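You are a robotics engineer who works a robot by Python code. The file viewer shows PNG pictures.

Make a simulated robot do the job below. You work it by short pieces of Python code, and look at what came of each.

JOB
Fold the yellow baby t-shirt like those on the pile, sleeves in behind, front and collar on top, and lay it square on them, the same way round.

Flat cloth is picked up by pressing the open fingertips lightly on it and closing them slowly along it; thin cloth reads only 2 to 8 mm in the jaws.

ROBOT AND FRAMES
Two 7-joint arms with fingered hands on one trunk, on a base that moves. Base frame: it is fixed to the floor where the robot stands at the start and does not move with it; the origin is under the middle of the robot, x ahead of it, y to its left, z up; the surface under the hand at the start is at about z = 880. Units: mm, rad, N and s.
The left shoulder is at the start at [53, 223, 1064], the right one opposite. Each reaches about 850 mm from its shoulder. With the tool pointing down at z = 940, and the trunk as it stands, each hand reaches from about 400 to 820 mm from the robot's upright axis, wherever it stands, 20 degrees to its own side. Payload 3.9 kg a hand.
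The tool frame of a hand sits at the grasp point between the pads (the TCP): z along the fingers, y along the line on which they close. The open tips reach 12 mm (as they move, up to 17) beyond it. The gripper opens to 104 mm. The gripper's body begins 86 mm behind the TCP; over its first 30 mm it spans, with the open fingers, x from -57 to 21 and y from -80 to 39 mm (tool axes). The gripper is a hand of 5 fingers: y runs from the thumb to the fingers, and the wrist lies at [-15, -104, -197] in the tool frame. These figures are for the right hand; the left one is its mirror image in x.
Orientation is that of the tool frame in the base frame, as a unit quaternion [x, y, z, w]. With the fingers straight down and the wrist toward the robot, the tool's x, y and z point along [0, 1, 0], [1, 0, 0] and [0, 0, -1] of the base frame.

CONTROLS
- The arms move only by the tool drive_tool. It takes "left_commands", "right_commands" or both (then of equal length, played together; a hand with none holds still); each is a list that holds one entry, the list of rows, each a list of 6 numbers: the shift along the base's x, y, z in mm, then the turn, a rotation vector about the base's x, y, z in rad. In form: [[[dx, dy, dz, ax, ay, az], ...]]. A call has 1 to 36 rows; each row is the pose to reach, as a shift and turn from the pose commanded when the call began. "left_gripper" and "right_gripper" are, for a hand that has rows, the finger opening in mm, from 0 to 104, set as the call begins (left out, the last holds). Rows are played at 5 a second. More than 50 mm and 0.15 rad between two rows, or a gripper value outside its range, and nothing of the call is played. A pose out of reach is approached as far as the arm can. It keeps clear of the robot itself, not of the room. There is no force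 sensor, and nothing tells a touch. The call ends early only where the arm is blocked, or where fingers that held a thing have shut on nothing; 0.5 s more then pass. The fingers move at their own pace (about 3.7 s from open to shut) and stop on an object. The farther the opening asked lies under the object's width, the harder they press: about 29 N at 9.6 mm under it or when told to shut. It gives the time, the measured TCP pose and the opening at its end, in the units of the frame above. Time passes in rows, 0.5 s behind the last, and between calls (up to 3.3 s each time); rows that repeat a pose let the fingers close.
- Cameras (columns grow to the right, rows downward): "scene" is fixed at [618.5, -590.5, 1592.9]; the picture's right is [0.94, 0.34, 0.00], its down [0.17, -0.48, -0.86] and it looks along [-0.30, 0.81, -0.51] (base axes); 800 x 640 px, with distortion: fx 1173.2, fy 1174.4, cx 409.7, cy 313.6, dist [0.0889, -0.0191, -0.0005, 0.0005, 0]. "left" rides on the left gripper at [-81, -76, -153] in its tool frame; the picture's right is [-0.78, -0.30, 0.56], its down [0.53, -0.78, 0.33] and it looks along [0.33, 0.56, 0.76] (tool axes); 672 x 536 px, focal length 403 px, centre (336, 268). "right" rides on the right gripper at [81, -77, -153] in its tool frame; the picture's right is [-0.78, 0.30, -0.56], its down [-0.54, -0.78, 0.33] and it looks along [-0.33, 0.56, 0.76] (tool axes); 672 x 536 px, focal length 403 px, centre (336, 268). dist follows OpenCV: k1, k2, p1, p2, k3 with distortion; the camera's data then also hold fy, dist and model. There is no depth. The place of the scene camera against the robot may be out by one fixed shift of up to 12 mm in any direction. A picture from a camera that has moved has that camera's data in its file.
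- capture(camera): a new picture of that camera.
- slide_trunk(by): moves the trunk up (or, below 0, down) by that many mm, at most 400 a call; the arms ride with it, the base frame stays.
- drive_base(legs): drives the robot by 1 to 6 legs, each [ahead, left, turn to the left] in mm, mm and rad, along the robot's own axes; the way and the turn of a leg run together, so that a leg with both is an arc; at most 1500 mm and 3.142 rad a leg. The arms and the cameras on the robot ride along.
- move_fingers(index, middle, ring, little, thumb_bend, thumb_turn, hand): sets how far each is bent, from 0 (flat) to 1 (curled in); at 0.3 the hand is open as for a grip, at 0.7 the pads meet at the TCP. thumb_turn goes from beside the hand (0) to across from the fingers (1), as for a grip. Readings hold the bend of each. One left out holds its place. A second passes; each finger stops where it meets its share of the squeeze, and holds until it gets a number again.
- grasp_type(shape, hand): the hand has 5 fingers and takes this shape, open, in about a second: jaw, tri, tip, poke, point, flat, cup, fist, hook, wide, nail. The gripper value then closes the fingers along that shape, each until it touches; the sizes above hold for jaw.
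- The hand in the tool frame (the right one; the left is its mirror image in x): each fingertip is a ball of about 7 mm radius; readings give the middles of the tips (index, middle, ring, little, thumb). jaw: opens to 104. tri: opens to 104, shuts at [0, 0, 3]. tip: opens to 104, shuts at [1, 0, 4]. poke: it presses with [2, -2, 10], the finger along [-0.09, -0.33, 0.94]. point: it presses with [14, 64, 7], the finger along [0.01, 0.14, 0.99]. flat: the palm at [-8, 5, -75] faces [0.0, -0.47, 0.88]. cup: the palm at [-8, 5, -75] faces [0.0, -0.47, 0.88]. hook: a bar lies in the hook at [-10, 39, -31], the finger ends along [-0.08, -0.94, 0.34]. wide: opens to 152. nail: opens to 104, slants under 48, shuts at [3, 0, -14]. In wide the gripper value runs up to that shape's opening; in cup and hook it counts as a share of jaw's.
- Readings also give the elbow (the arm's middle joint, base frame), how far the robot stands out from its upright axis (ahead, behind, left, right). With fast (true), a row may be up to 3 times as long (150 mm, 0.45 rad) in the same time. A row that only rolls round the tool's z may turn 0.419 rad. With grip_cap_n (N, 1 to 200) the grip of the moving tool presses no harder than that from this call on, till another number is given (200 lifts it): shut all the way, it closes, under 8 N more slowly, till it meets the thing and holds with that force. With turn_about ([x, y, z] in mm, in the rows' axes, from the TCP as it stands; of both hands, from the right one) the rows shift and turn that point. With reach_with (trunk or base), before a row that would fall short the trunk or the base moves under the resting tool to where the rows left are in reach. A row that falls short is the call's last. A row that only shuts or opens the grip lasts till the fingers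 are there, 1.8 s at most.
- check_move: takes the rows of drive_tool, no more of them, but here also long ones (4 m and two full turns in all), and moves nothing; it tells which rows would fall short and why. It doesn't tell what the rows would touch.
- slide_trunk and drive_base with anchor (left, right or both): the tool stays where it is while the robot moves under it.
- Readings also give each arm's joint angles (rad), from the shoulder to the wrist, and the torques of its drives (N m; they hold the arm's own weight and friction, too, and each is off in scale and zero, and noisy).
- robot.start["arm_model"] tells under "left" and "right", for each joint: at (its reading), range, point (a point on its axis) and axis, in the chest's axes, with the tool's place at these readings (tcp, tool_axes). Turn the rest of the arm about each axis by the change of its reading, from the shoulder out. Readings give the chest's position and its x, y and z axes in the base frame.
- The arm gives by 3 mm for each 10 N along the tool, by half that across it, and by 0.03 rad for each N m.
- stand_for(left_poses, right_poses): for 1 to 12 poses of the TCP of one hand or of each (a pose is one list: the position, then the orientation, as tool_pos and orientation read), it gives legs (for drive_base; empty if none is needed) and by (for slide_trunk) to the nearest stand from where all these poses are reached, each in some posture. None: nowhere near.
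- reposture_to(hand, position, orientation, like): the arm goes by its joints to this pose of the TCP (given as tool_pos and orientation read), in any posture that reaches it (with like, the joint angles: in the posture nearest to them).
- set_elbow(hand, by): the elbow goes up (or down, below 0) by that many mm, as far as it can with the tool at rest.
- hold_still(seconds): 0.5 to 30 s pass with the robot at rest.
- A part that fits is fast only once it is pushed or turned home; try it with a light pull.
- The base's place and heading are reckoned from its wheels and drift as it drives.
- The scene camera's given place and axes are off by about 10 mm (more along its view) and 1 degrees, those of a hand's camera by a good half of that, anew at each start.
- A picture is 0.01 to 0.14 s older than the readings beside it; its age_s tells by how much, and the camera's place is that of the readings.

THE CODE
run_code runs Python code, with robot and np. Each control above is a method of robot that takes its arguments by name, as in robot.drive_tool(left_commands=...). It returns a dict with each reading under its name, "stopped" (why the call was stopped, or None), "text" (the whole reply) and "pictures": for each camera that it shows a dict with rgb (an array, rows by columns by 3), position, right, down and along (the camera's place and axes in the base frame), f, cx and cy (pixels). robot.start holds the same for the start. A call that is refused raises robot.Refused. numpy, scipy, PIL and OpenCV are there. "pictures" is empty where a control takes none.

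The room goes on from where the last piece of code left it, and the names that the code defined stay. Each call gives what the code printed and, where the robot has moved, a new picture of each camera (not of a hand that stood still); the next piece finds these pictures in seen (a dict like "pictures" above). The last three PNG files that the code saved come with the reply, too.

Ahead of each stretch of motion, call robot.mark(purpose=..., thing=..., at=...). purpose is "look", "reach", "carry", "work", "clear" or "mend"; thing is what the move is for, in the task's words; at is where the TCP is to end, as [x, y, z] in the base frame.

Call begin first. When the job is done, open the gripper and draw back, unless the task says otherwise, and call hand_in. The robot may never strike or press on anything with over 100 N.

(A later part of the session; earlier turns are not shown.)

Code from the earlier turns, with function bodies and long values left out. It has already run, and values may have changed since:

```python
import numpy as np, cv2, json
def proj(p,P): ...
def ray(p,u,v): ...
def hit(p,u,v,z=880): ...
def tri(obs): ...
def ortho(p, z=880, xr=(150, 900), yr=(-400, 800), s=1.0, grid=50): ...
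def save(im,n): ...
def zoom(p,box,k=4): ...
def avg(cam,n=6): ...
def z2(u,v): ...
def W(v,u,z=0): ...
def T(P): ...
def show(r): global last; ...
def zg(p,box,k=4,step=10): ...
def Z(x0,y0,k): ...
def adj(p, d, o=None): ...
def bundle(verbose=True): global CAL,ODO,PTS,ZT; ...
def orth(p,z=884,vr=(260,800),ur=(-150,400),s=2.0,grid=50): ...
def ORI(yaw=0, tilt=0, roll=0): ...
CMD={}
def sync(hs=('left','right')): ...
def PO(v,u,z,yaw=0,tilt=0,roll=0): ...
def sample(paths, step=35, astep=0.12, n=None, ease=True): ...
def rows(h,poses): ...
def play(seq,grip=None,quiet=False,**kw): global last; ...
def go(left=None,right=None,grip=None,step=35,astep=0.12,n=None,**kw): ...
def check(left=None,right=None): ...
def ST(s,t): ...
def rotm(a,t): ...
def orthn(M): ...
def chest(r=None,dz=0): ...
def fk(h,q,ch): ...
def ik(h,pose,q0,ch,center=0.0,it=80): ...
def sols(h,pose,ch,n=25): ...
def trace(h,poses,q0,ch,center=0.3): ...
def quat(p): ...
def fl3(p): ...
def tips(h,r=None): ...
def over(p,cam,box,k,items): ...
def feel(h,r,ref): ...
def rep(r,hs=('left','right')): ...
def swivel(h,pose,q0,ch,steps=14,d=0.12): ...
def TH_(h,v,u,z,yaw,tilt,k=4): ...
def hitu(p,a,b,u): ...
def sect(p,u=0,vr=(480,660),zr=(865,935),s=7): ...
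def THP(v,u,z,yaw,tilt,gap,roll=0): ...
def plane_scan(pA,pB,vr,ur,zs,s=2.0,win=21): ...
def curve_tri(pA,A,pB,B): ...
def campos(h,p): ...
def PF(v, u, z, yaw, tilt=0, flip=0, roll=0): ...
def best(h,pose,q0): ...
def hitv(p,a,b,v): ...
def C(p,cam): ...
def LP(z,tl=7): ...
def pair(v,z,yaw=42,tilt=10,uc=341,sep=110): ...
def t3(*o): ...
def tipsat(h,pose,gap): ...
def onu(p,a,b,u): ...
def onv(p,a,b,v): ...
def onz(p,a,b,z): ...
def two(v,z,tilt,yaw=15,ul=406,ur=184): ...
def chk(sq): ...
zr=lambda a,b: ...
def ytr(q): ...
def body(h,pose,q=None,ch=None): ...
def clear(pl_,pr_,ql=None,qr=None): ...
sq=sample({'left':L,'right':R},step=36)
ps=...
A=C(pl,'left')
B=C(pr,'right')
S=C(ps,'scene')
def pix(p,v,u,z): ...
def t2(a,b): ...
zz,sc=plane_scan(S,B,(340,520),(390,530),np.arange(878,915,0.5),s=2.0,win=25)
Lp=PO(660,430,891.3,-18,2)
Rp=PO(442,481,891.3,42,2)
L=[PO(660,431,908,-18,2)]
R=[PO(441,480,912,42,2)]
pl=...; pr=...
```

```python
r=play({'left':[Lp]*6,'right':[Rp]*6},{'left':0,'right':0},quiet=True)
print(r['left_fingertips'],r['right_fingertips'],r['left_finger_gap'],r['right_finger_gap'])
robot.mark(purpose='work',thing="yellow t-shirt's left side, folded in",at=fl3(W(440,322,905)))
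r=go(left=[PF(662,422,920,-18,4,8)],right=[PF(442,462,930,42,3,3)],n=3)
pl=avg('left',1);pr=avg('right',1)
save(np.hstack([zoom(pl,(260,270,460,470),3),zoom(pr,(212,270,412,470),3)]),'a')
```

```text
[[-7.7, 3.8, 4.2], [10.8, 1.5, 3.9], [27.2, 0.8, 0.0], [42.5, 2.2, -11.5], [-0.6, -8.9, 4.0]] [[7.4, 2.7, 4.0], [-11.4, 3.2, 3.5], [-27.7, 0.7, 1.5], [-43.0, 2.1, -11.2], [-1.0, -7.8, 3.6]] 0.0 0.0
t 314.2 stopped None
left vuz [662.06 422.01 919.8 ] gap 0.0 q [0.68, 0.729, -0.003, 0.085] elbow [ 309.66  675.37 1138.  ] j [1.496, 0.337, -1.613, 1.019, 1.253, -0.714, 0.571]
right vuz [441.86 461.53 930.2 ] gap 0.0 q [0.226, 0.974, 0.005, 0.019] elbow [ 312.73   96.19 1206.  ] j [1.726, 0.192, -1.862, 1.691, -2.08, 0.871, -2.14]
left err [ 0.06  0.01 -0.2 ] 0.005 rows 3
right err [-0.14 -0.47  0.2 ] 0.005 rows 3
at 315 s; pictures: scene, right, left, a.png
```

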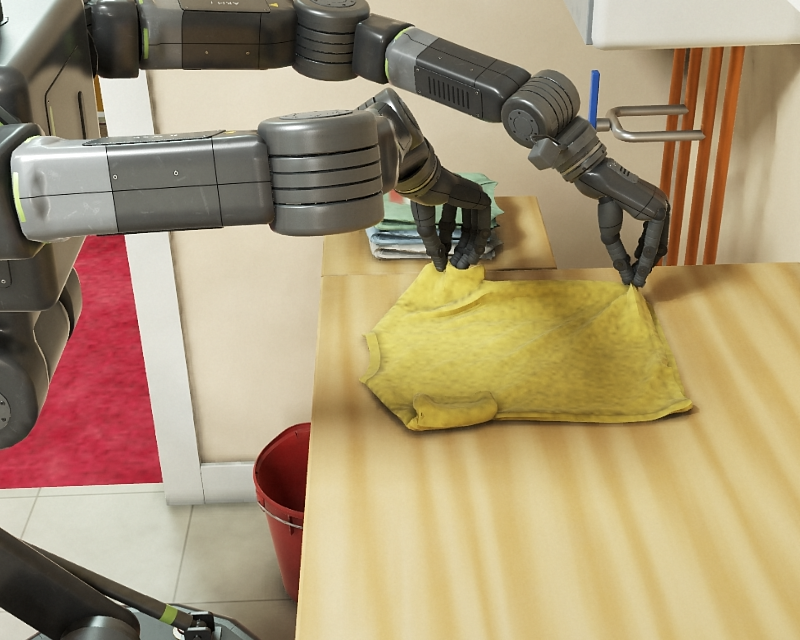

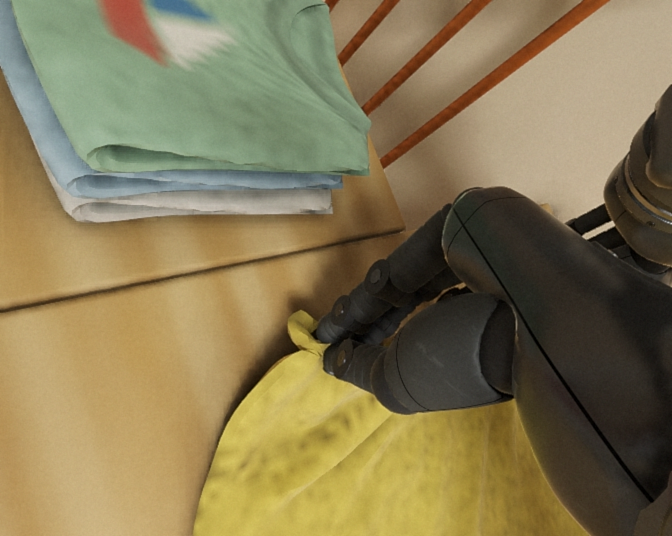

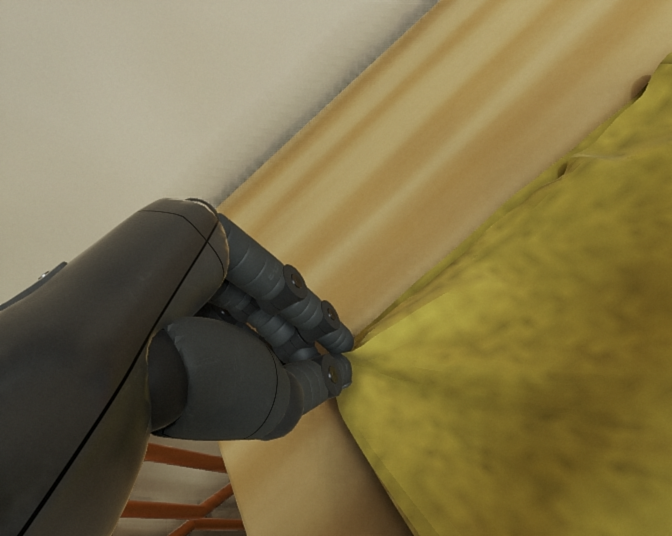

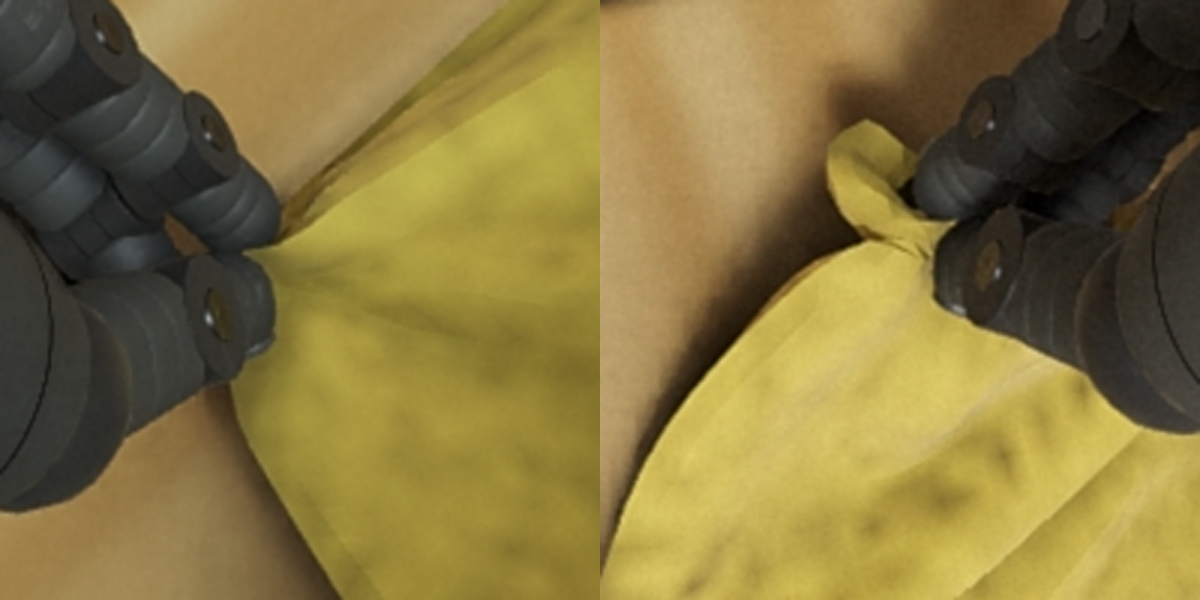

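```python
L=[PF(663,409,933,-18,5,15),PF(664,386,936,-18,6,24),PF(664,362,924,-18,7,31),PF(664,350,910,-18,8,35)]
R=[PF(440,432,962,40,3,6),PF(438,385,972,36,2,11),PF(436,340,948,32,0,16),PF(435,318,918,30,0,18)]
for a,b in zip(L,R): print(clear(a,b))
sq=sample({'left':L,'right':R},step=22)
if chk(sq):
    r=play(sq)
    ps=avg('scene',2);pl=avg('left',1);pr=avg('right',1)
    save(orth(C(ps,'scene'),887,(280,740),(140,600),2.0),'a')
```

```text
clear 32 (L6,R2) errL 0 errR 0 mL 0.77 mR 0.66 j4 1.05 1.76
clear 31 (L7,R2) errL 0 errR 0 mL 0.77 mR 0.69 j4 1.05 1.82
clear 37 (L7,R2) errL 0 errR 0 mL 0.74 mR 0.65 j4 1.02 1.86
clear 47 (L7,R2) errL 0 errR 0 mL 0.72 mR 0.63 j4 0.99 1.89
t 317.3 stopped None
left vuz [664.43 349.28 909.8 ] gap 0.0 q [0.632, 0.703, -0.081, 0.316] elbow [ 298.53  669.03 1077.  ] j [1.292, 0.316, -1.447, 0.976, 1.429, -0.326, 0.524]
right vuz [434.39 317.27 918.2 ] gap 0.0 q [0.324, 0.933, -0.119, 0.102] elbow [ 294.07   41.19 1239.  ] j [1.845, 0.361, -2.004, 1.887, -2.058, 1.134, -2.061]
left err [ 0.43 -0.72 -0.2 ] 0.005 rows 10
right err [-0.61 -0.73  0.2 ] 0.001 rows 10
at 317 s; pictures: scene, right, left, a.png
```

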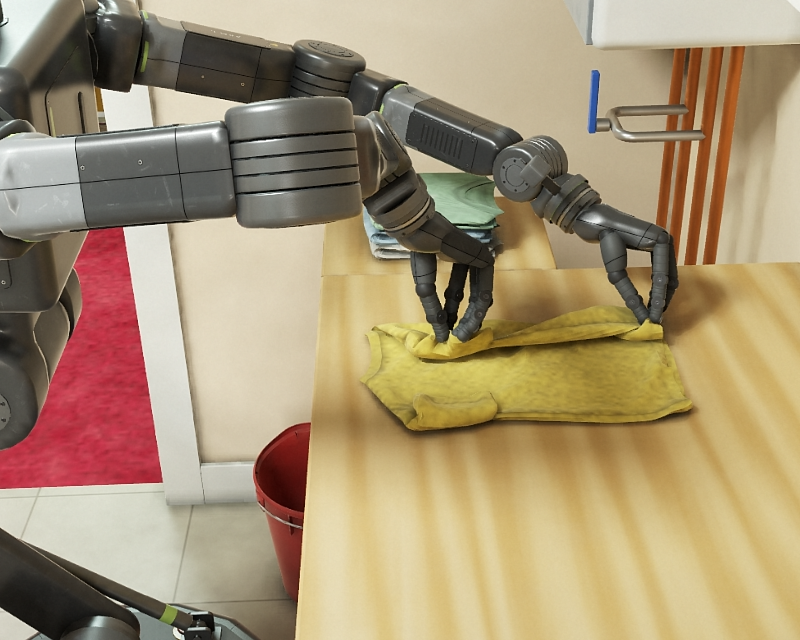

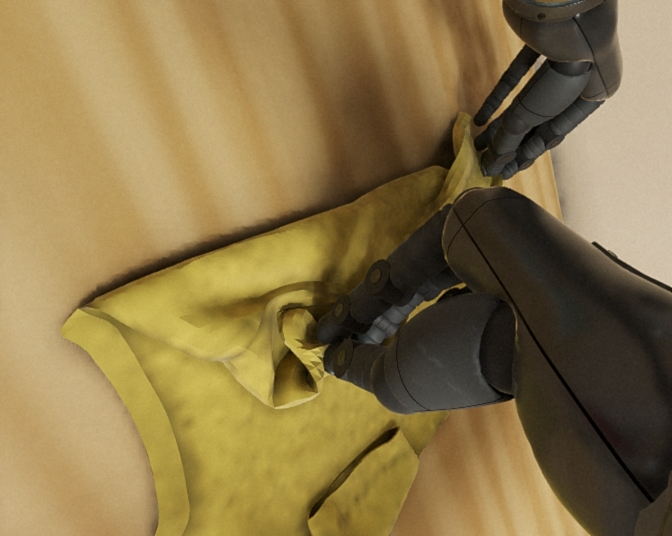

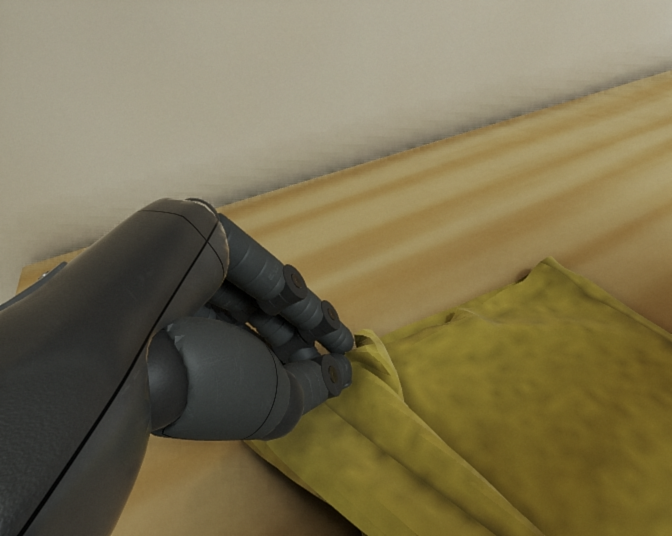

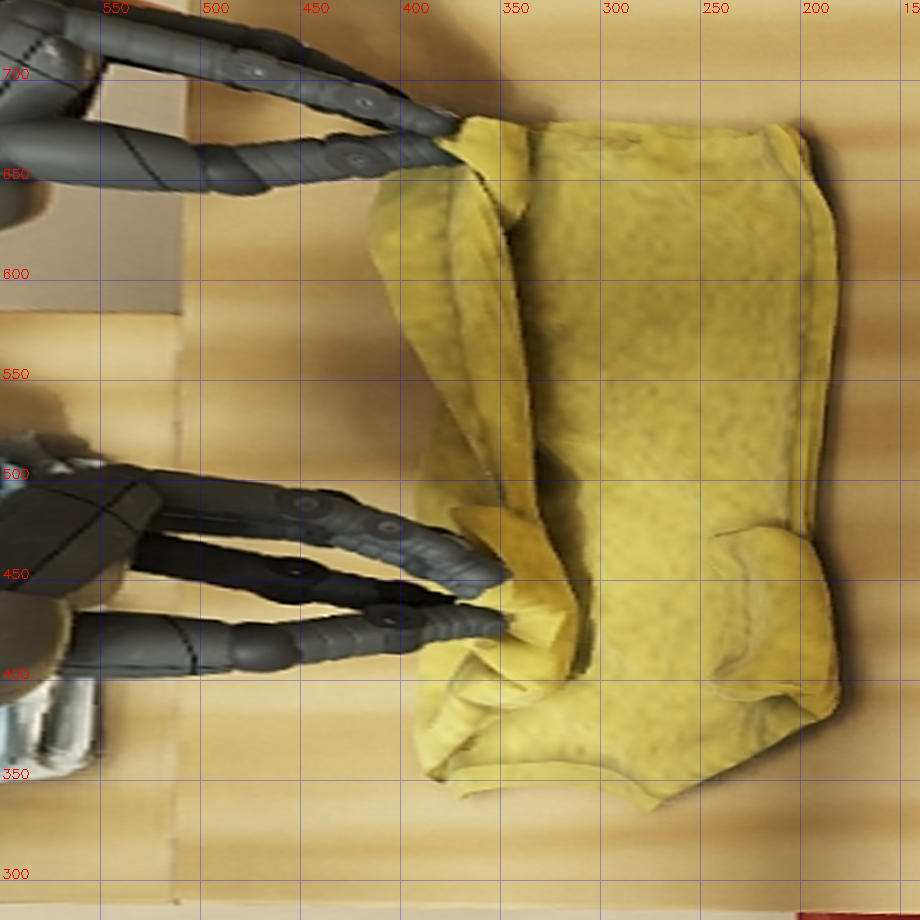

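```python
ps=avg('scene',3);pl=avg('left',3);pr=avg('right',3)
save(np.hstack([orth(C(pr,'right'),887,(300,720),(200,460),2.4),orth(C(pl,'left'),887,(300,720),(200,460),2.4)]),'a')
save(zoom(ps,(350,270,700,440),4),'b')
save(np.hstack([zoom(pr,(150,220,380,440),4),zoom(pr,(410,80,530,220),6)[:840].repeat(1,0)[:,:][np.minimum(np.arange(880),839)]]),'c')
```

```text
at 317 s; pictures: a.png, b.png, c.png
```

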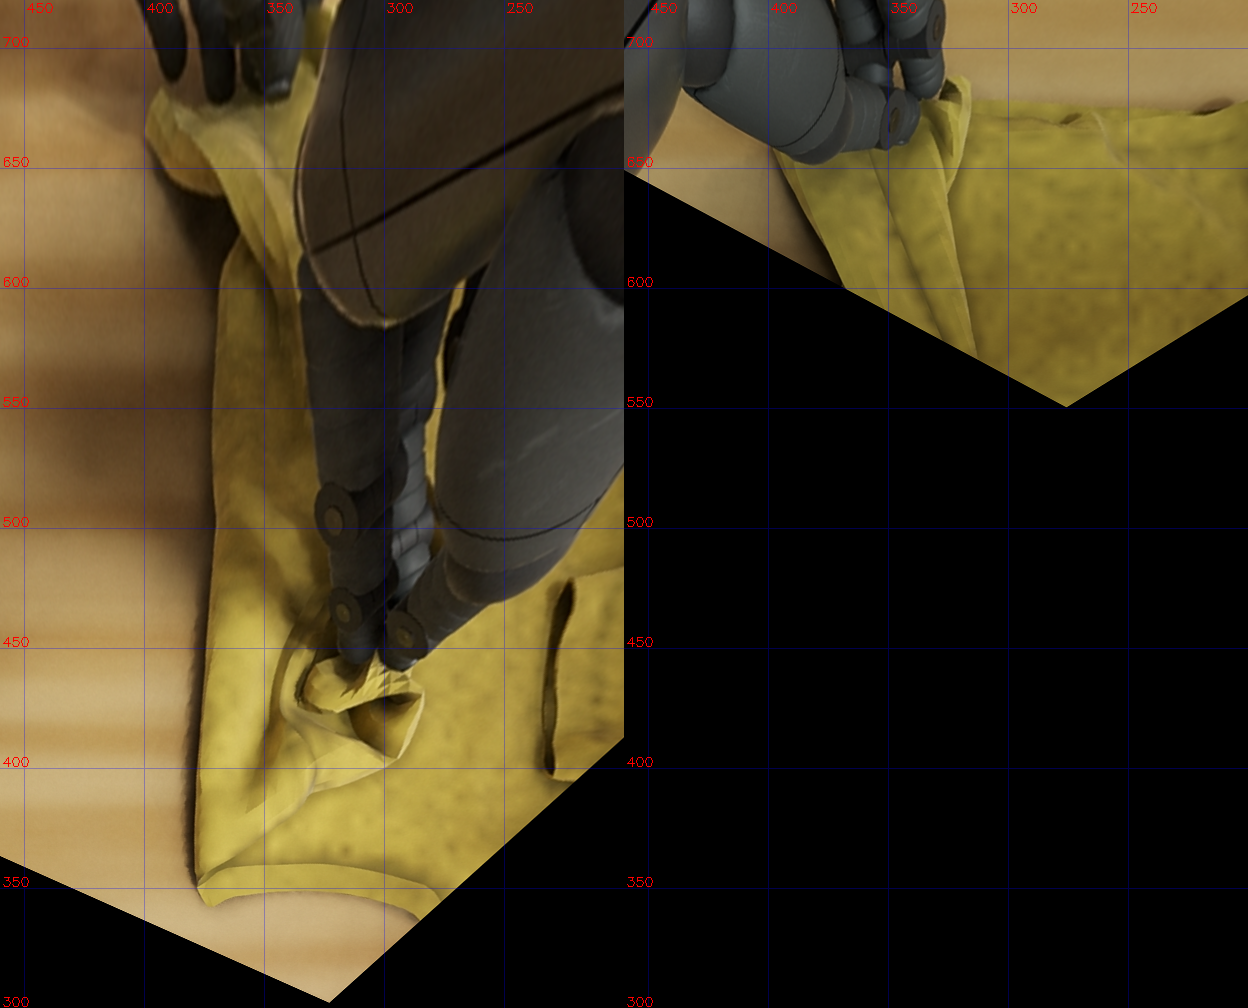

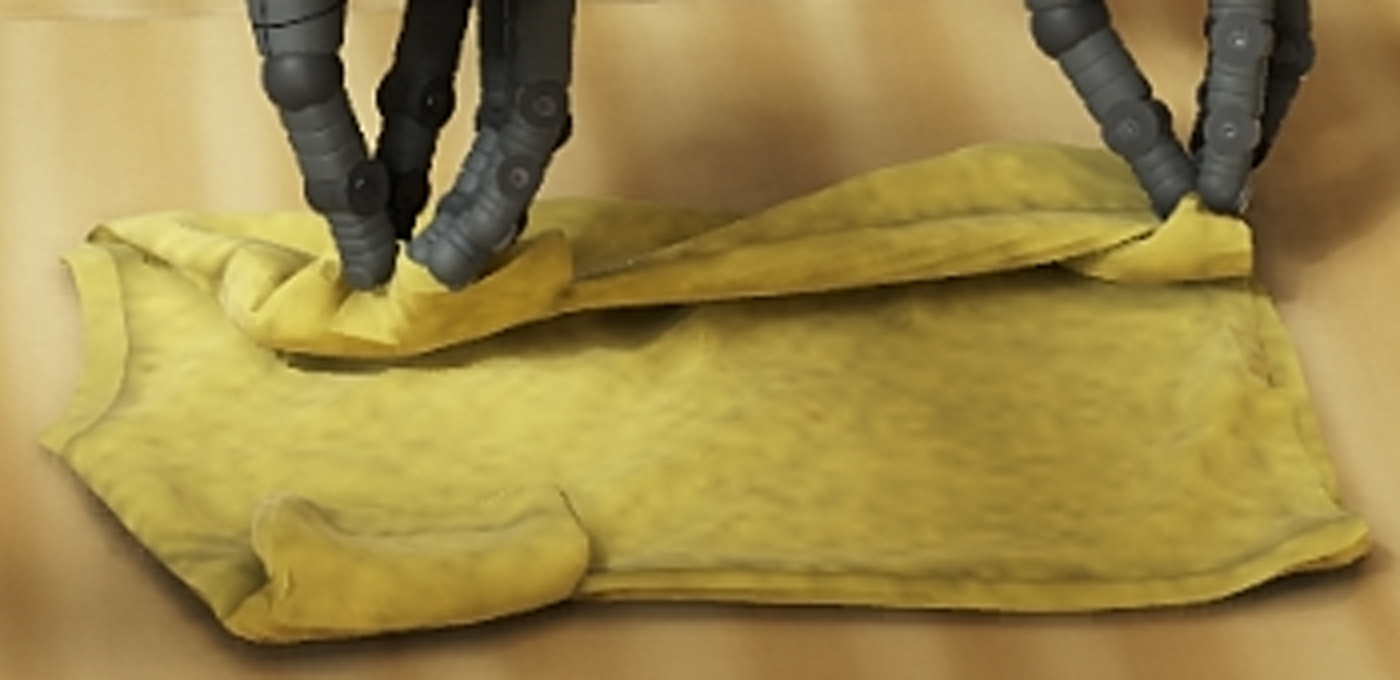

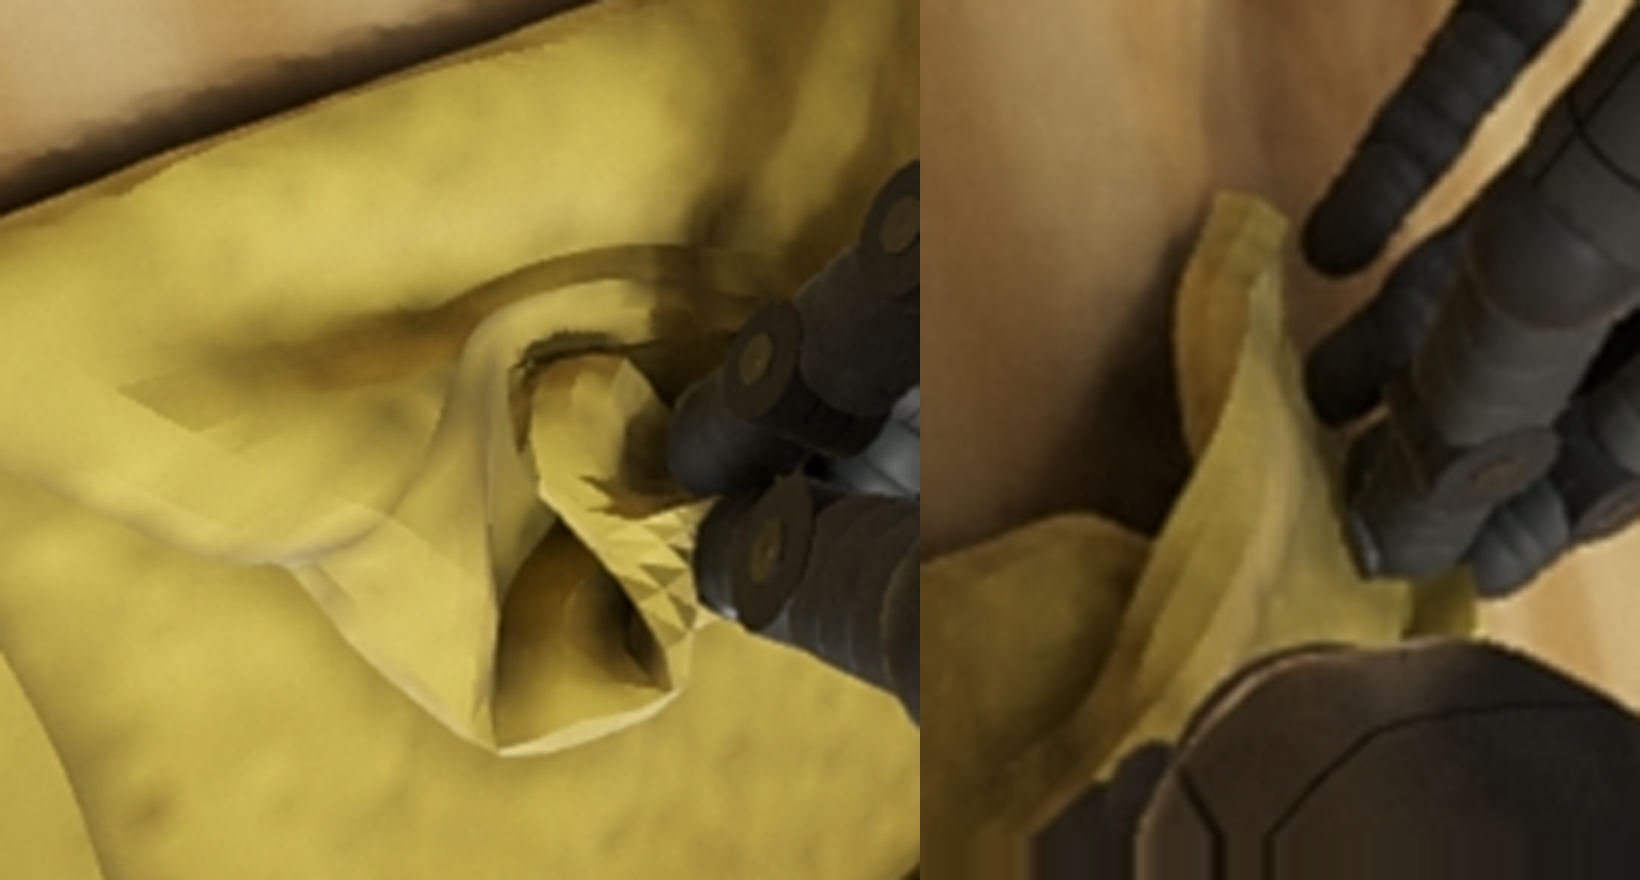

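```python
L=[PF(664,378,928,-22,9,10),PF(664,402,927,-30,12,-16),PF(664,386,922,-34,14,-30),PF(664,368,911,-36,15,-36)]
R=[PF(436,358,955,32,0,0),PF(438,402,962,32,0,-24),PF(437,366,951,30,0,-40),PF(436,336,926,28,0,-48)]
for a,b in zip(L,R): print(clear(a,b))
sq=sample({'left':L,'right':R},step=22,astep=0.125); print(len(sq['left']),chk(sq))
for h,p in (('left',L[-1]),('right',R[-1])):
    print(h,[ (T(c).round().tolist(),r_) for c,r_ in body(h,p)[0][:9]])
    print(np.array([T(x) for x in tipsat(h,p,30)]).round(0).tolist())
```

```text
clear 22 (L7,R2) errL 0 errR 0 mL 0.71 mR 0.59 j4 1.05 1.93
clear 7 (L7,R2) errL 0 errR 0 mL 0.62 mR 0.57 j4 0.99 1.95
clear 6 (L7,R2) errL 0 errR 0 mL 0.47 mR 0.53 j4 0.85 1.97
clear 16 (L7,R2) errL 0 errR 0 mL 0.36 mR 0.59 j4 0.72 1.92
13 True
left [([676.0, 373.0, 922.0], 28), ([688.0, 338.0, 953.0], 32), ([662.0, 328.0, 999.0], 42), ([627.0, 369.0, 955.0], 14), ([600.0, 357.0, 1005.0], 25), ([612.0, 340.0, 1045.0], 42), ([550.0, 354.0, 1103.0], 55), ([524.0, 294.0, 1015.0], 26), ([531.0, 316.0, 1053.0], 22)]
[[679.0, 352.0, 902.0], [688.0, 364.0, 910.0], [698.0, 372.0, 921.0], [706.0, 375.0, 938.0], [647.0, 383.0, 911.0]]
right [([447.0, 325.0, 921.0], 28), ([471.0, 304.0, 957.0], 32), ([454.0, 260.0, 984.0], 42), ([405.0, 292.0, 944.0], 14), ([387.0, 244.0, 974.0], 25), ([408.0, 211.0, 996.0], 42), ([351.0, 148.0, 1012.0], 55), ([330.0, 246.0, 1055.0], 26), ([335.0, 204.0, 1041.0], 22)]
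[[453.0, 349.0, 935.0], [461.0, 339.0, 924.0], [469.0, 327.0, 916.0], [478.0, 310.0, 915.0], [416.0, 331.0, 916.0]]
at 317 s; pictures: scene
```

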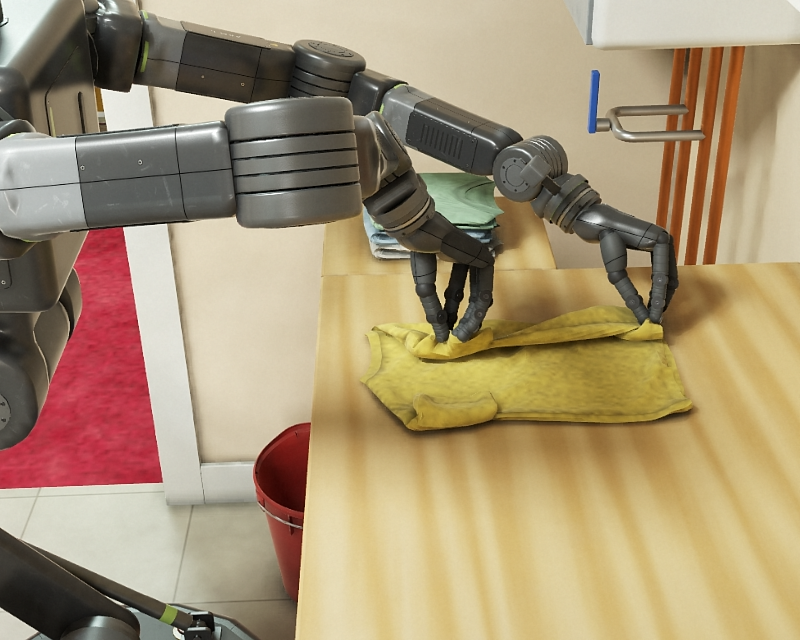

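```python
L=[PF(664,378,928,-22,8,10),PF(664,402,927,-30,9,-16),PF(664,386,922,-34,11,-30),PF(664,368,911,-36,13,-36)]
R=[PF(435,358,955,32,5,0),PF(436,402,962,32,11,-22),PF(436,366,951,30,12,-38),PF(436,336,927,28,10,-46)]
for a,b in zip(L,R): print(clear(a,b))
sq=sample({'left':L,'right':R},step=22,astep=0.125)
if chk(sq):
    robot.mark(purpose='mend',thing="yellow t-shirt's left side fold",at=fl3(R[-1][0]))
    r=play(sq)
    ps=avg('scene',2);pl=avg('left',1);pr=avg('right',1)
    save(np.hstack([orth(C(ps,'scene'),887,(300,720),(160,460),2.2),orth(C(pr,'right'),887,(300,720),(160,460),2.2)]),'a')
    save(zoom(ps,(350,270,700,440),4),'b')
```

```text
clear 33 (L7,R2) errL 0 errR 0 mL 0.70 mR 0.52 j4 1.03 1.99
clear 31 (L7,R2) errL 0 errR 0 mL 0.58 mR 0.21 j4 0.92 2.05
clear 28 (L7,R1) errL 0 errR 0 mL 0.42 mR 0.21 j4 0.76 2.06
clear 28 (L7,R1) errL 0 errR 0 mL 0.32 mR 0.36 j4 0.64 1.99
t 321.2 stopped None
left vuz [664.86 367.94 911.2 ] gap 0.0 q [0.779, 0.571, 0.15, -0.212] elbow [ 316.97  531.46 1149.  ] j [1.546, -0.105, -1.758, 0.609, 1.143, -0.967, 0.087]
right vuz [436.5 335.8 927.5] gap 0.0 q [0.341, 0.835, 0.365, -0.231] elbow [ 146.49  -91.66 1007.  ] j [0.771, 0.846, -1.147, 1.99, -2.81, 0.276, -1.749]
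left err [ 0.86 -0.06  0.2 ] 0.006 rows 13
right err [ 0.5 -0.2  0.5] 0.005 rows 13
at 321 s; pictures: scene, right, left, a.png, b.png
```

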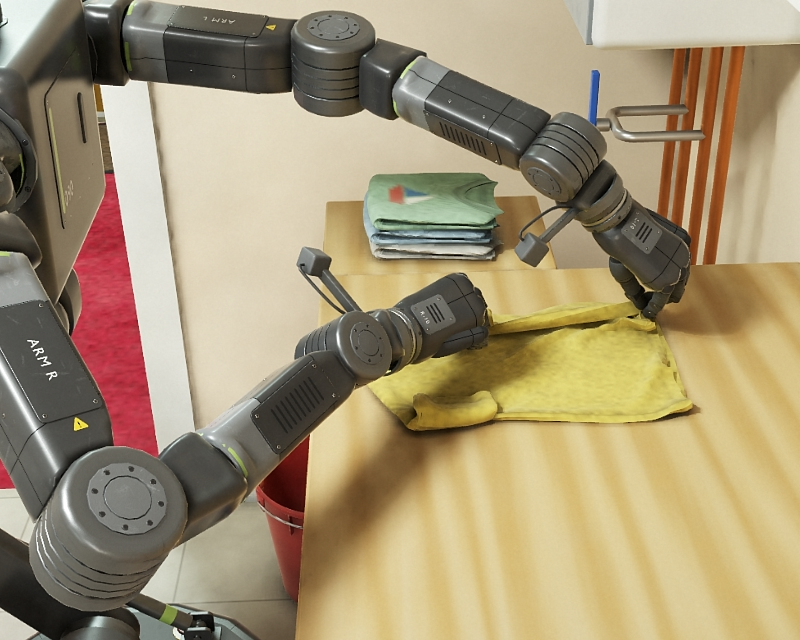

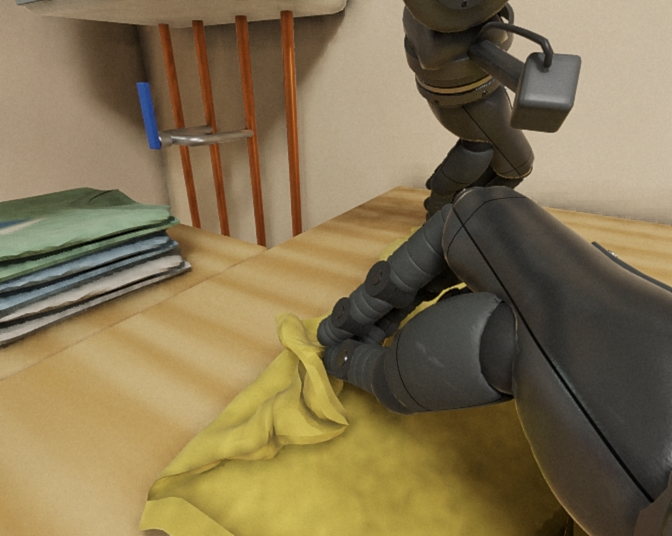

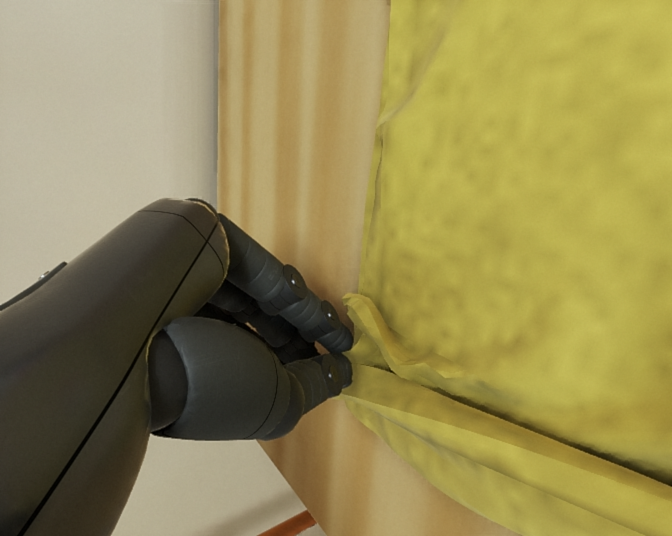

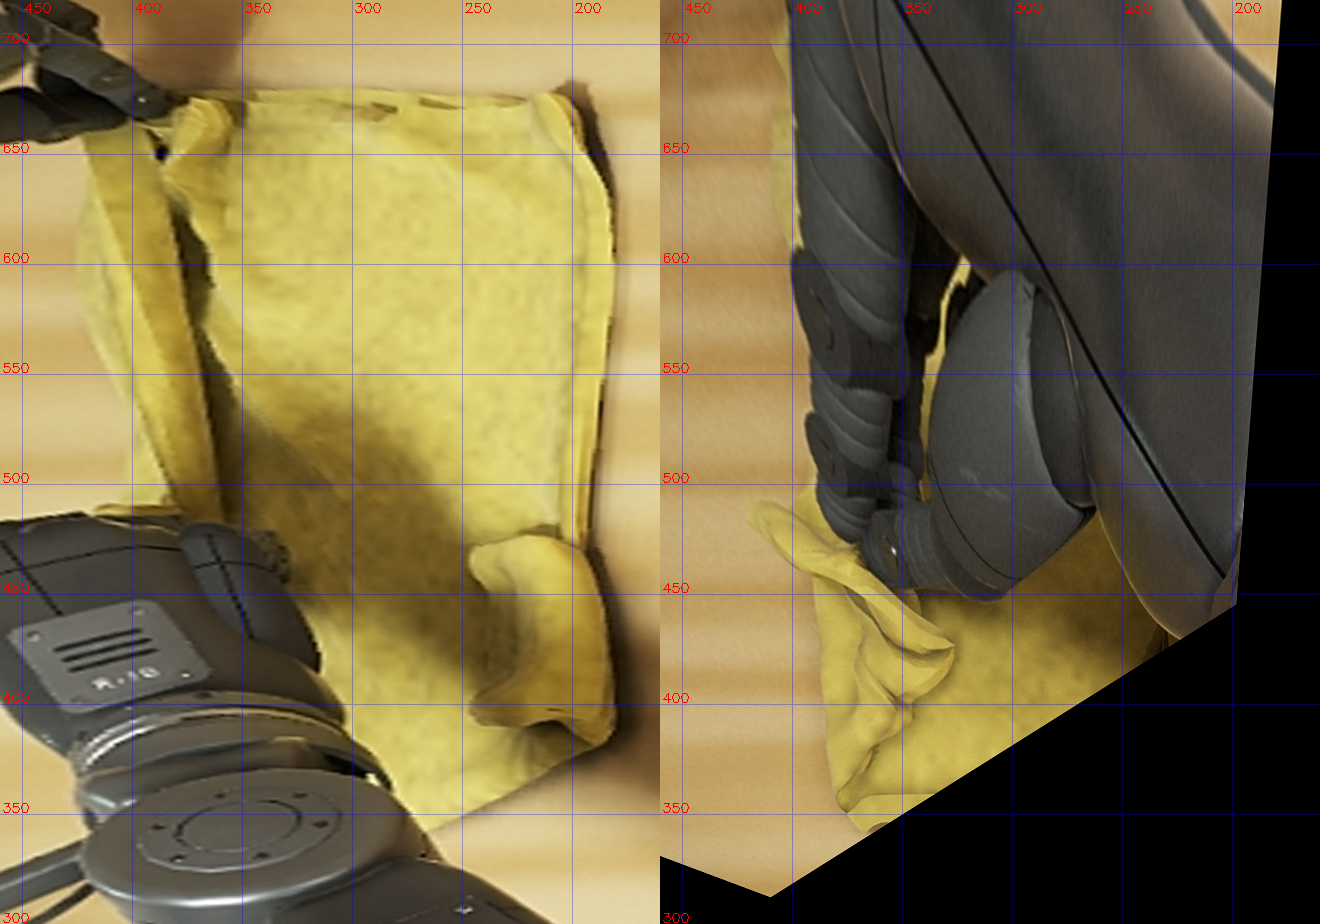

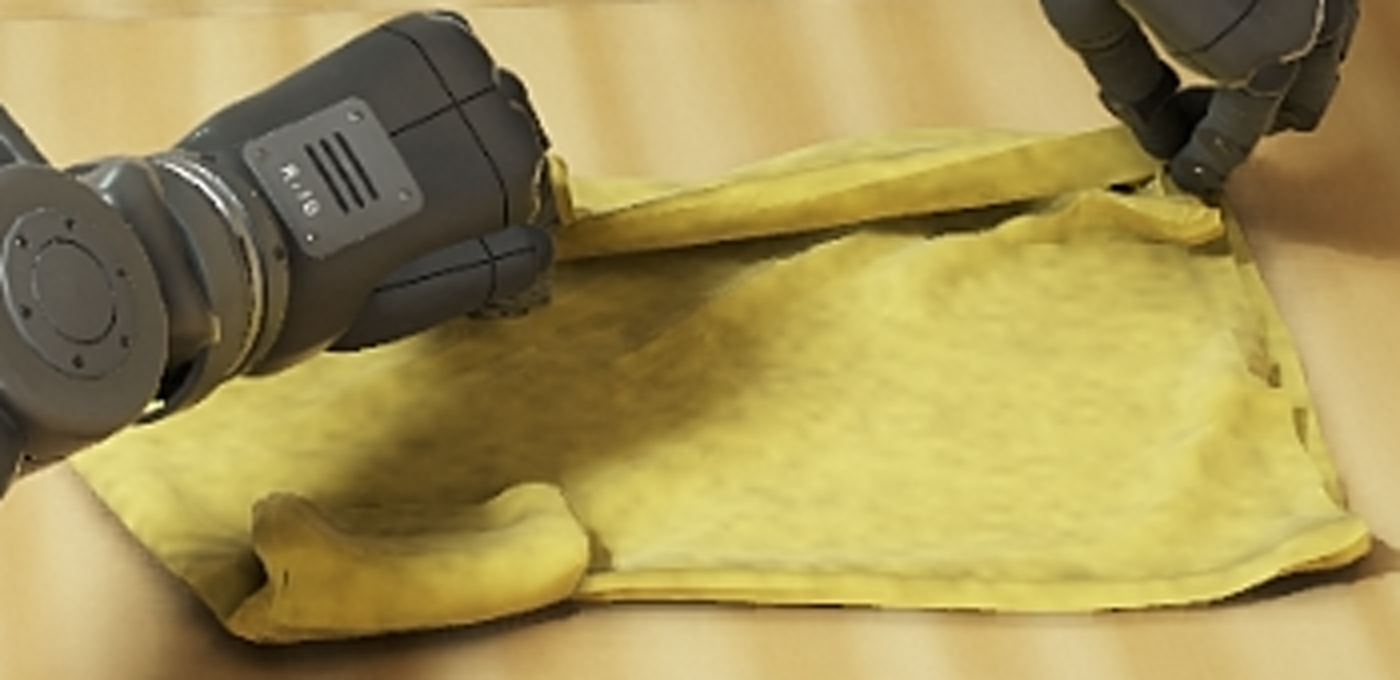

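```python
robot.mark(purpose='clear',thing="yellow t-shirt's left sleeve",at=fl3(W(430,240,1000)))
p0=PF(436,332,925,28,10,-46)
r=play({'right':[p0]*3},{'right':34},quiet=True)
R=[PF(434,300,945,26,9,-36),PF(425,250,990,18,6,-10),PF(420,235,1005,14,5,0)]
r=go(right=R,step=28)
ps=avg('scene',2);pl=avg('left',1);pr=avg('right',2)
save(np.hstack([orth(C(ps,'scene'),887,(300,720),(160,460),2.2),orth(C(pr,'right'),887,(300,720),(160,460),2.2)]),'a')
save(zoom(ps,(350,270,700,440),4),'b')
```

```text
t 324.6 stopped None
left vuz [664.6  367.83 910.4 ] gap 0.0 q [0.779, 0.571, 0.15, -0.212] elbow [ 316.88  531.5  1149.  ] j [1.541, -0.106, -1.759, 0.609, 1.14, -0.963, 0.087]
right vuz [ 419.96  234.22 1005.8 ] gap 33.5 q [0.455, 0.889, 0.038, 0.017] elbow [ 213.16  -94.51 1145.  ] j [1.459, 0.859, -1.335, 2.21, -2.22, 1.372, -2.046]
right err [-0.04 -0.78  0.8 ] 0.006 rows 9
at 325 s; pictures: scene, right, a.png, b.png
```

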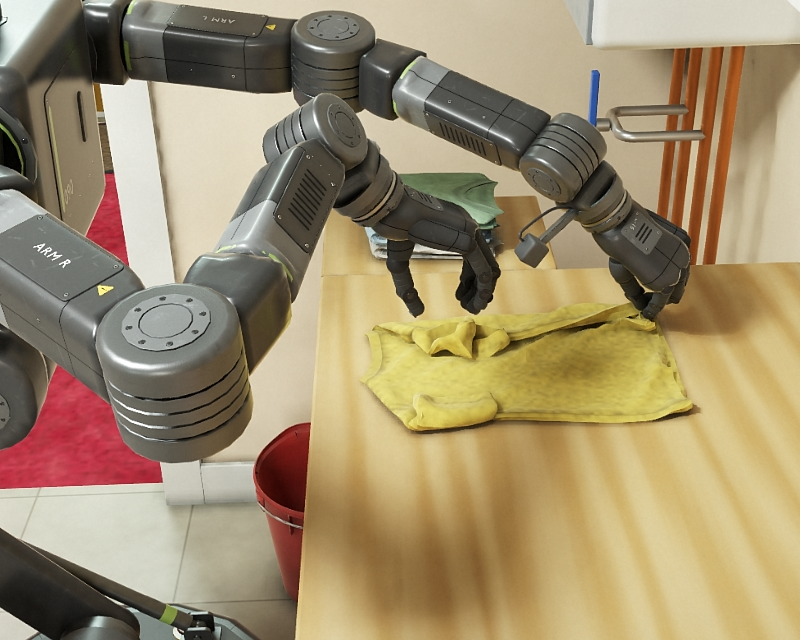

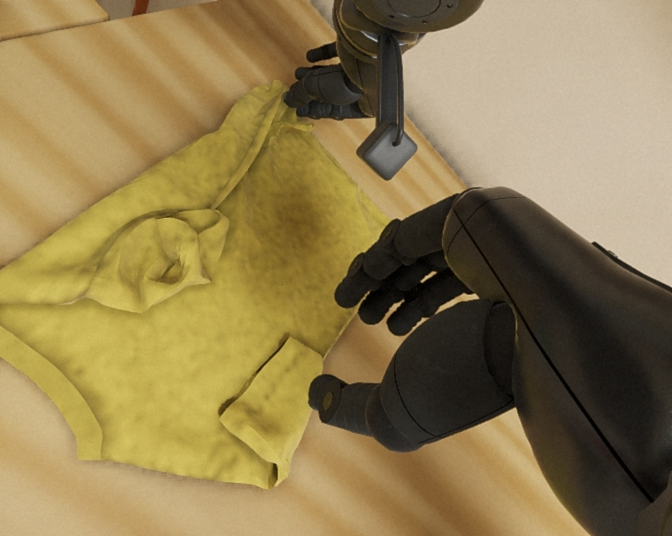

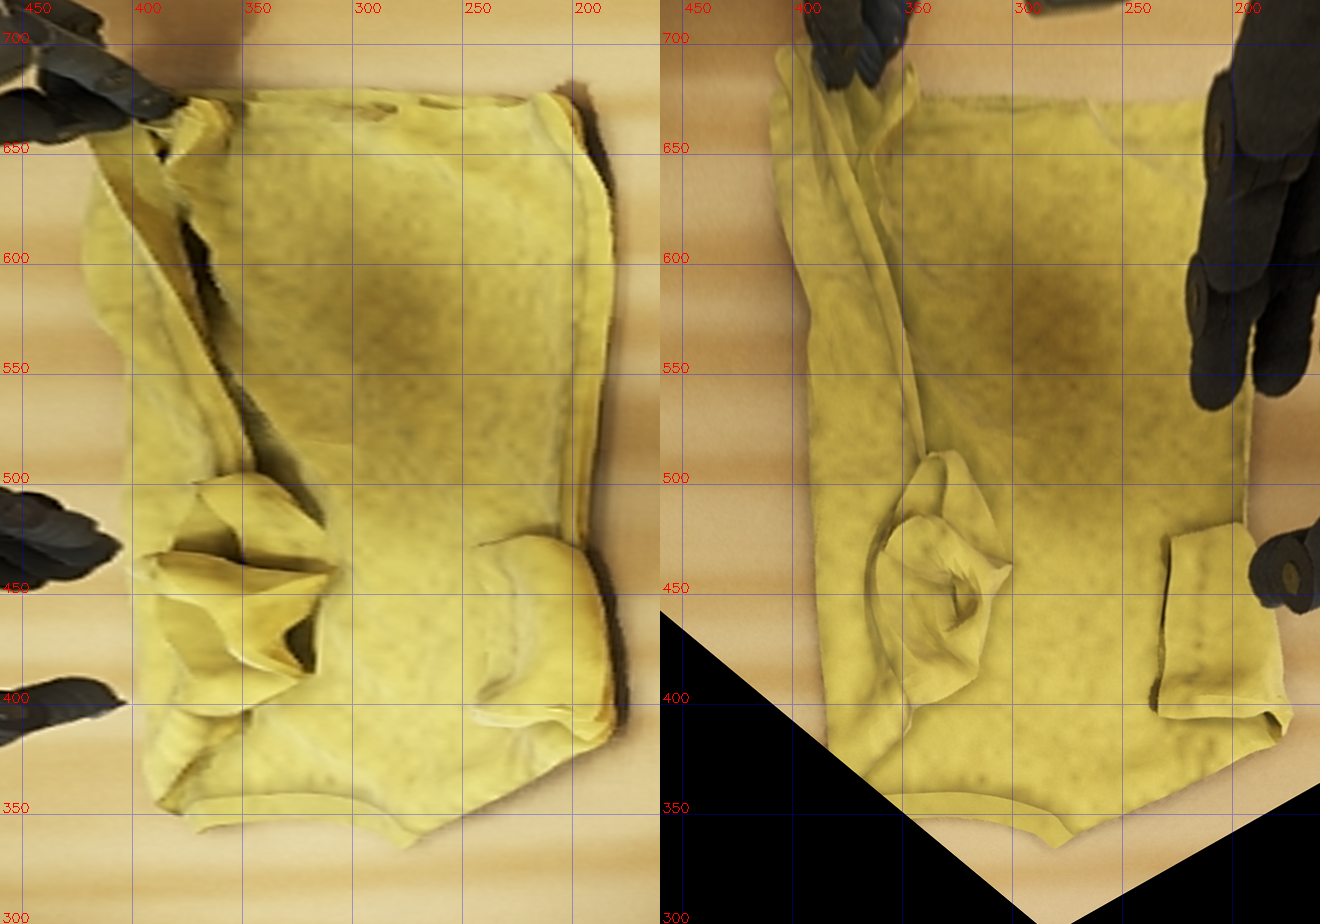

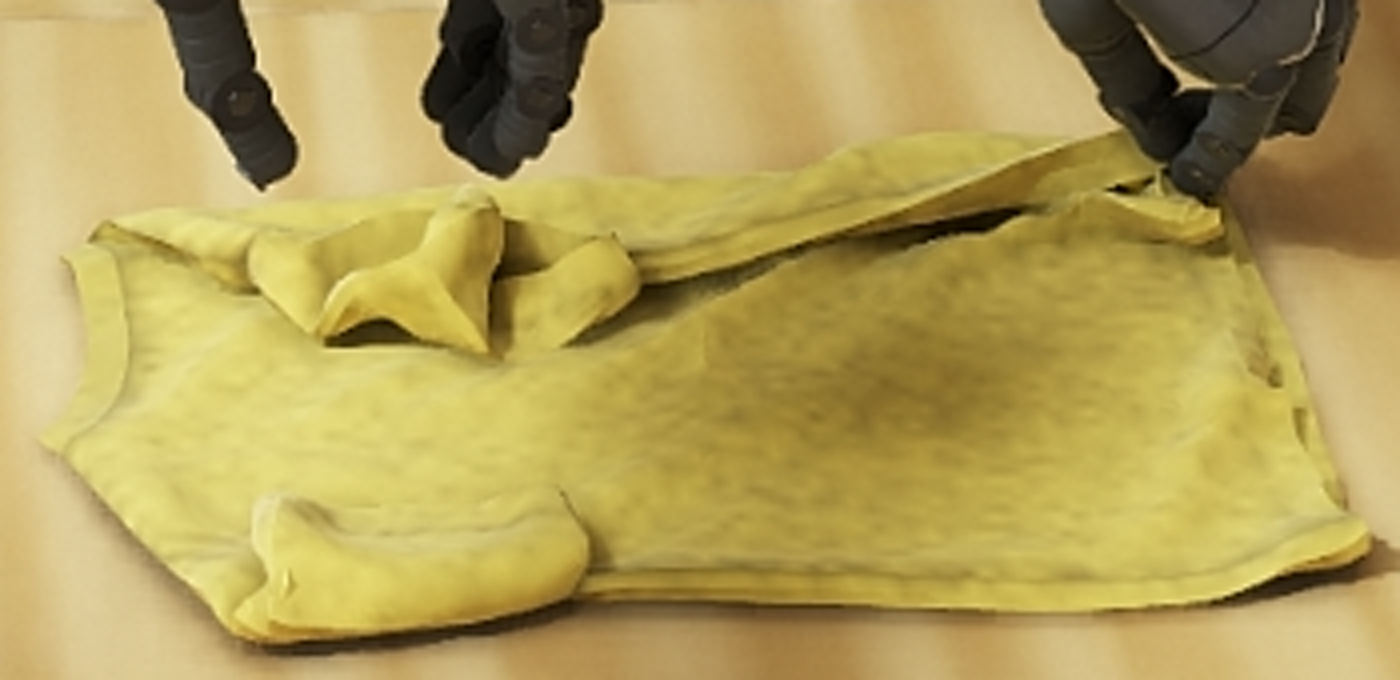

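```python
robot.mark(purpose='work',thing="yellow t-shirt's left hem corner",at=fl3(W(662,338,912)))
L=[PF(663,352,916,-36,14,-37),PF(661,338,912,-36,16,-38)]
sq=sample({'left':L},step=12)
print(clear(L[-1],CMD['right']))
if chk(sq):
    r=play(sq)
    ps=avg('scene',2);pl=avg('left',1);pr=avg('right',2)
    save(np.hstack([zoom(pr,(190,50,370,230),5),zoom(ps,(520,240,700,420),5)]),'a')
```

```text
clear 29 (L7,R1) errL 0 errR 0 mL 0.25 mR 0.30 j4 0.60 2.21
t 325.9 stopped None
left vuz [661.46 337.76 912.  ] gap 0.0 q [0.782, 0.563, 0.17, -0.207] elbow [ 312.73  512.7  1141.  ] j [1.515, -0.166, -1.689, 0.578, 1.031, -0.97, 0.101]
right vuz [ 420.13  234.37 1006.  ] gap 33.5 q [0.455, 0.889, 0.039, 0.017] elbow [ 213.16  -94.51 1145.  ] j [1.461, 0.859, -1.333, 2.21, -2.218, 1.372, -2.046]
left err [ 0.46 -0.24  0.  ] 0.004 rows 4
at 327 s; pictures: scene, left, a.png
```

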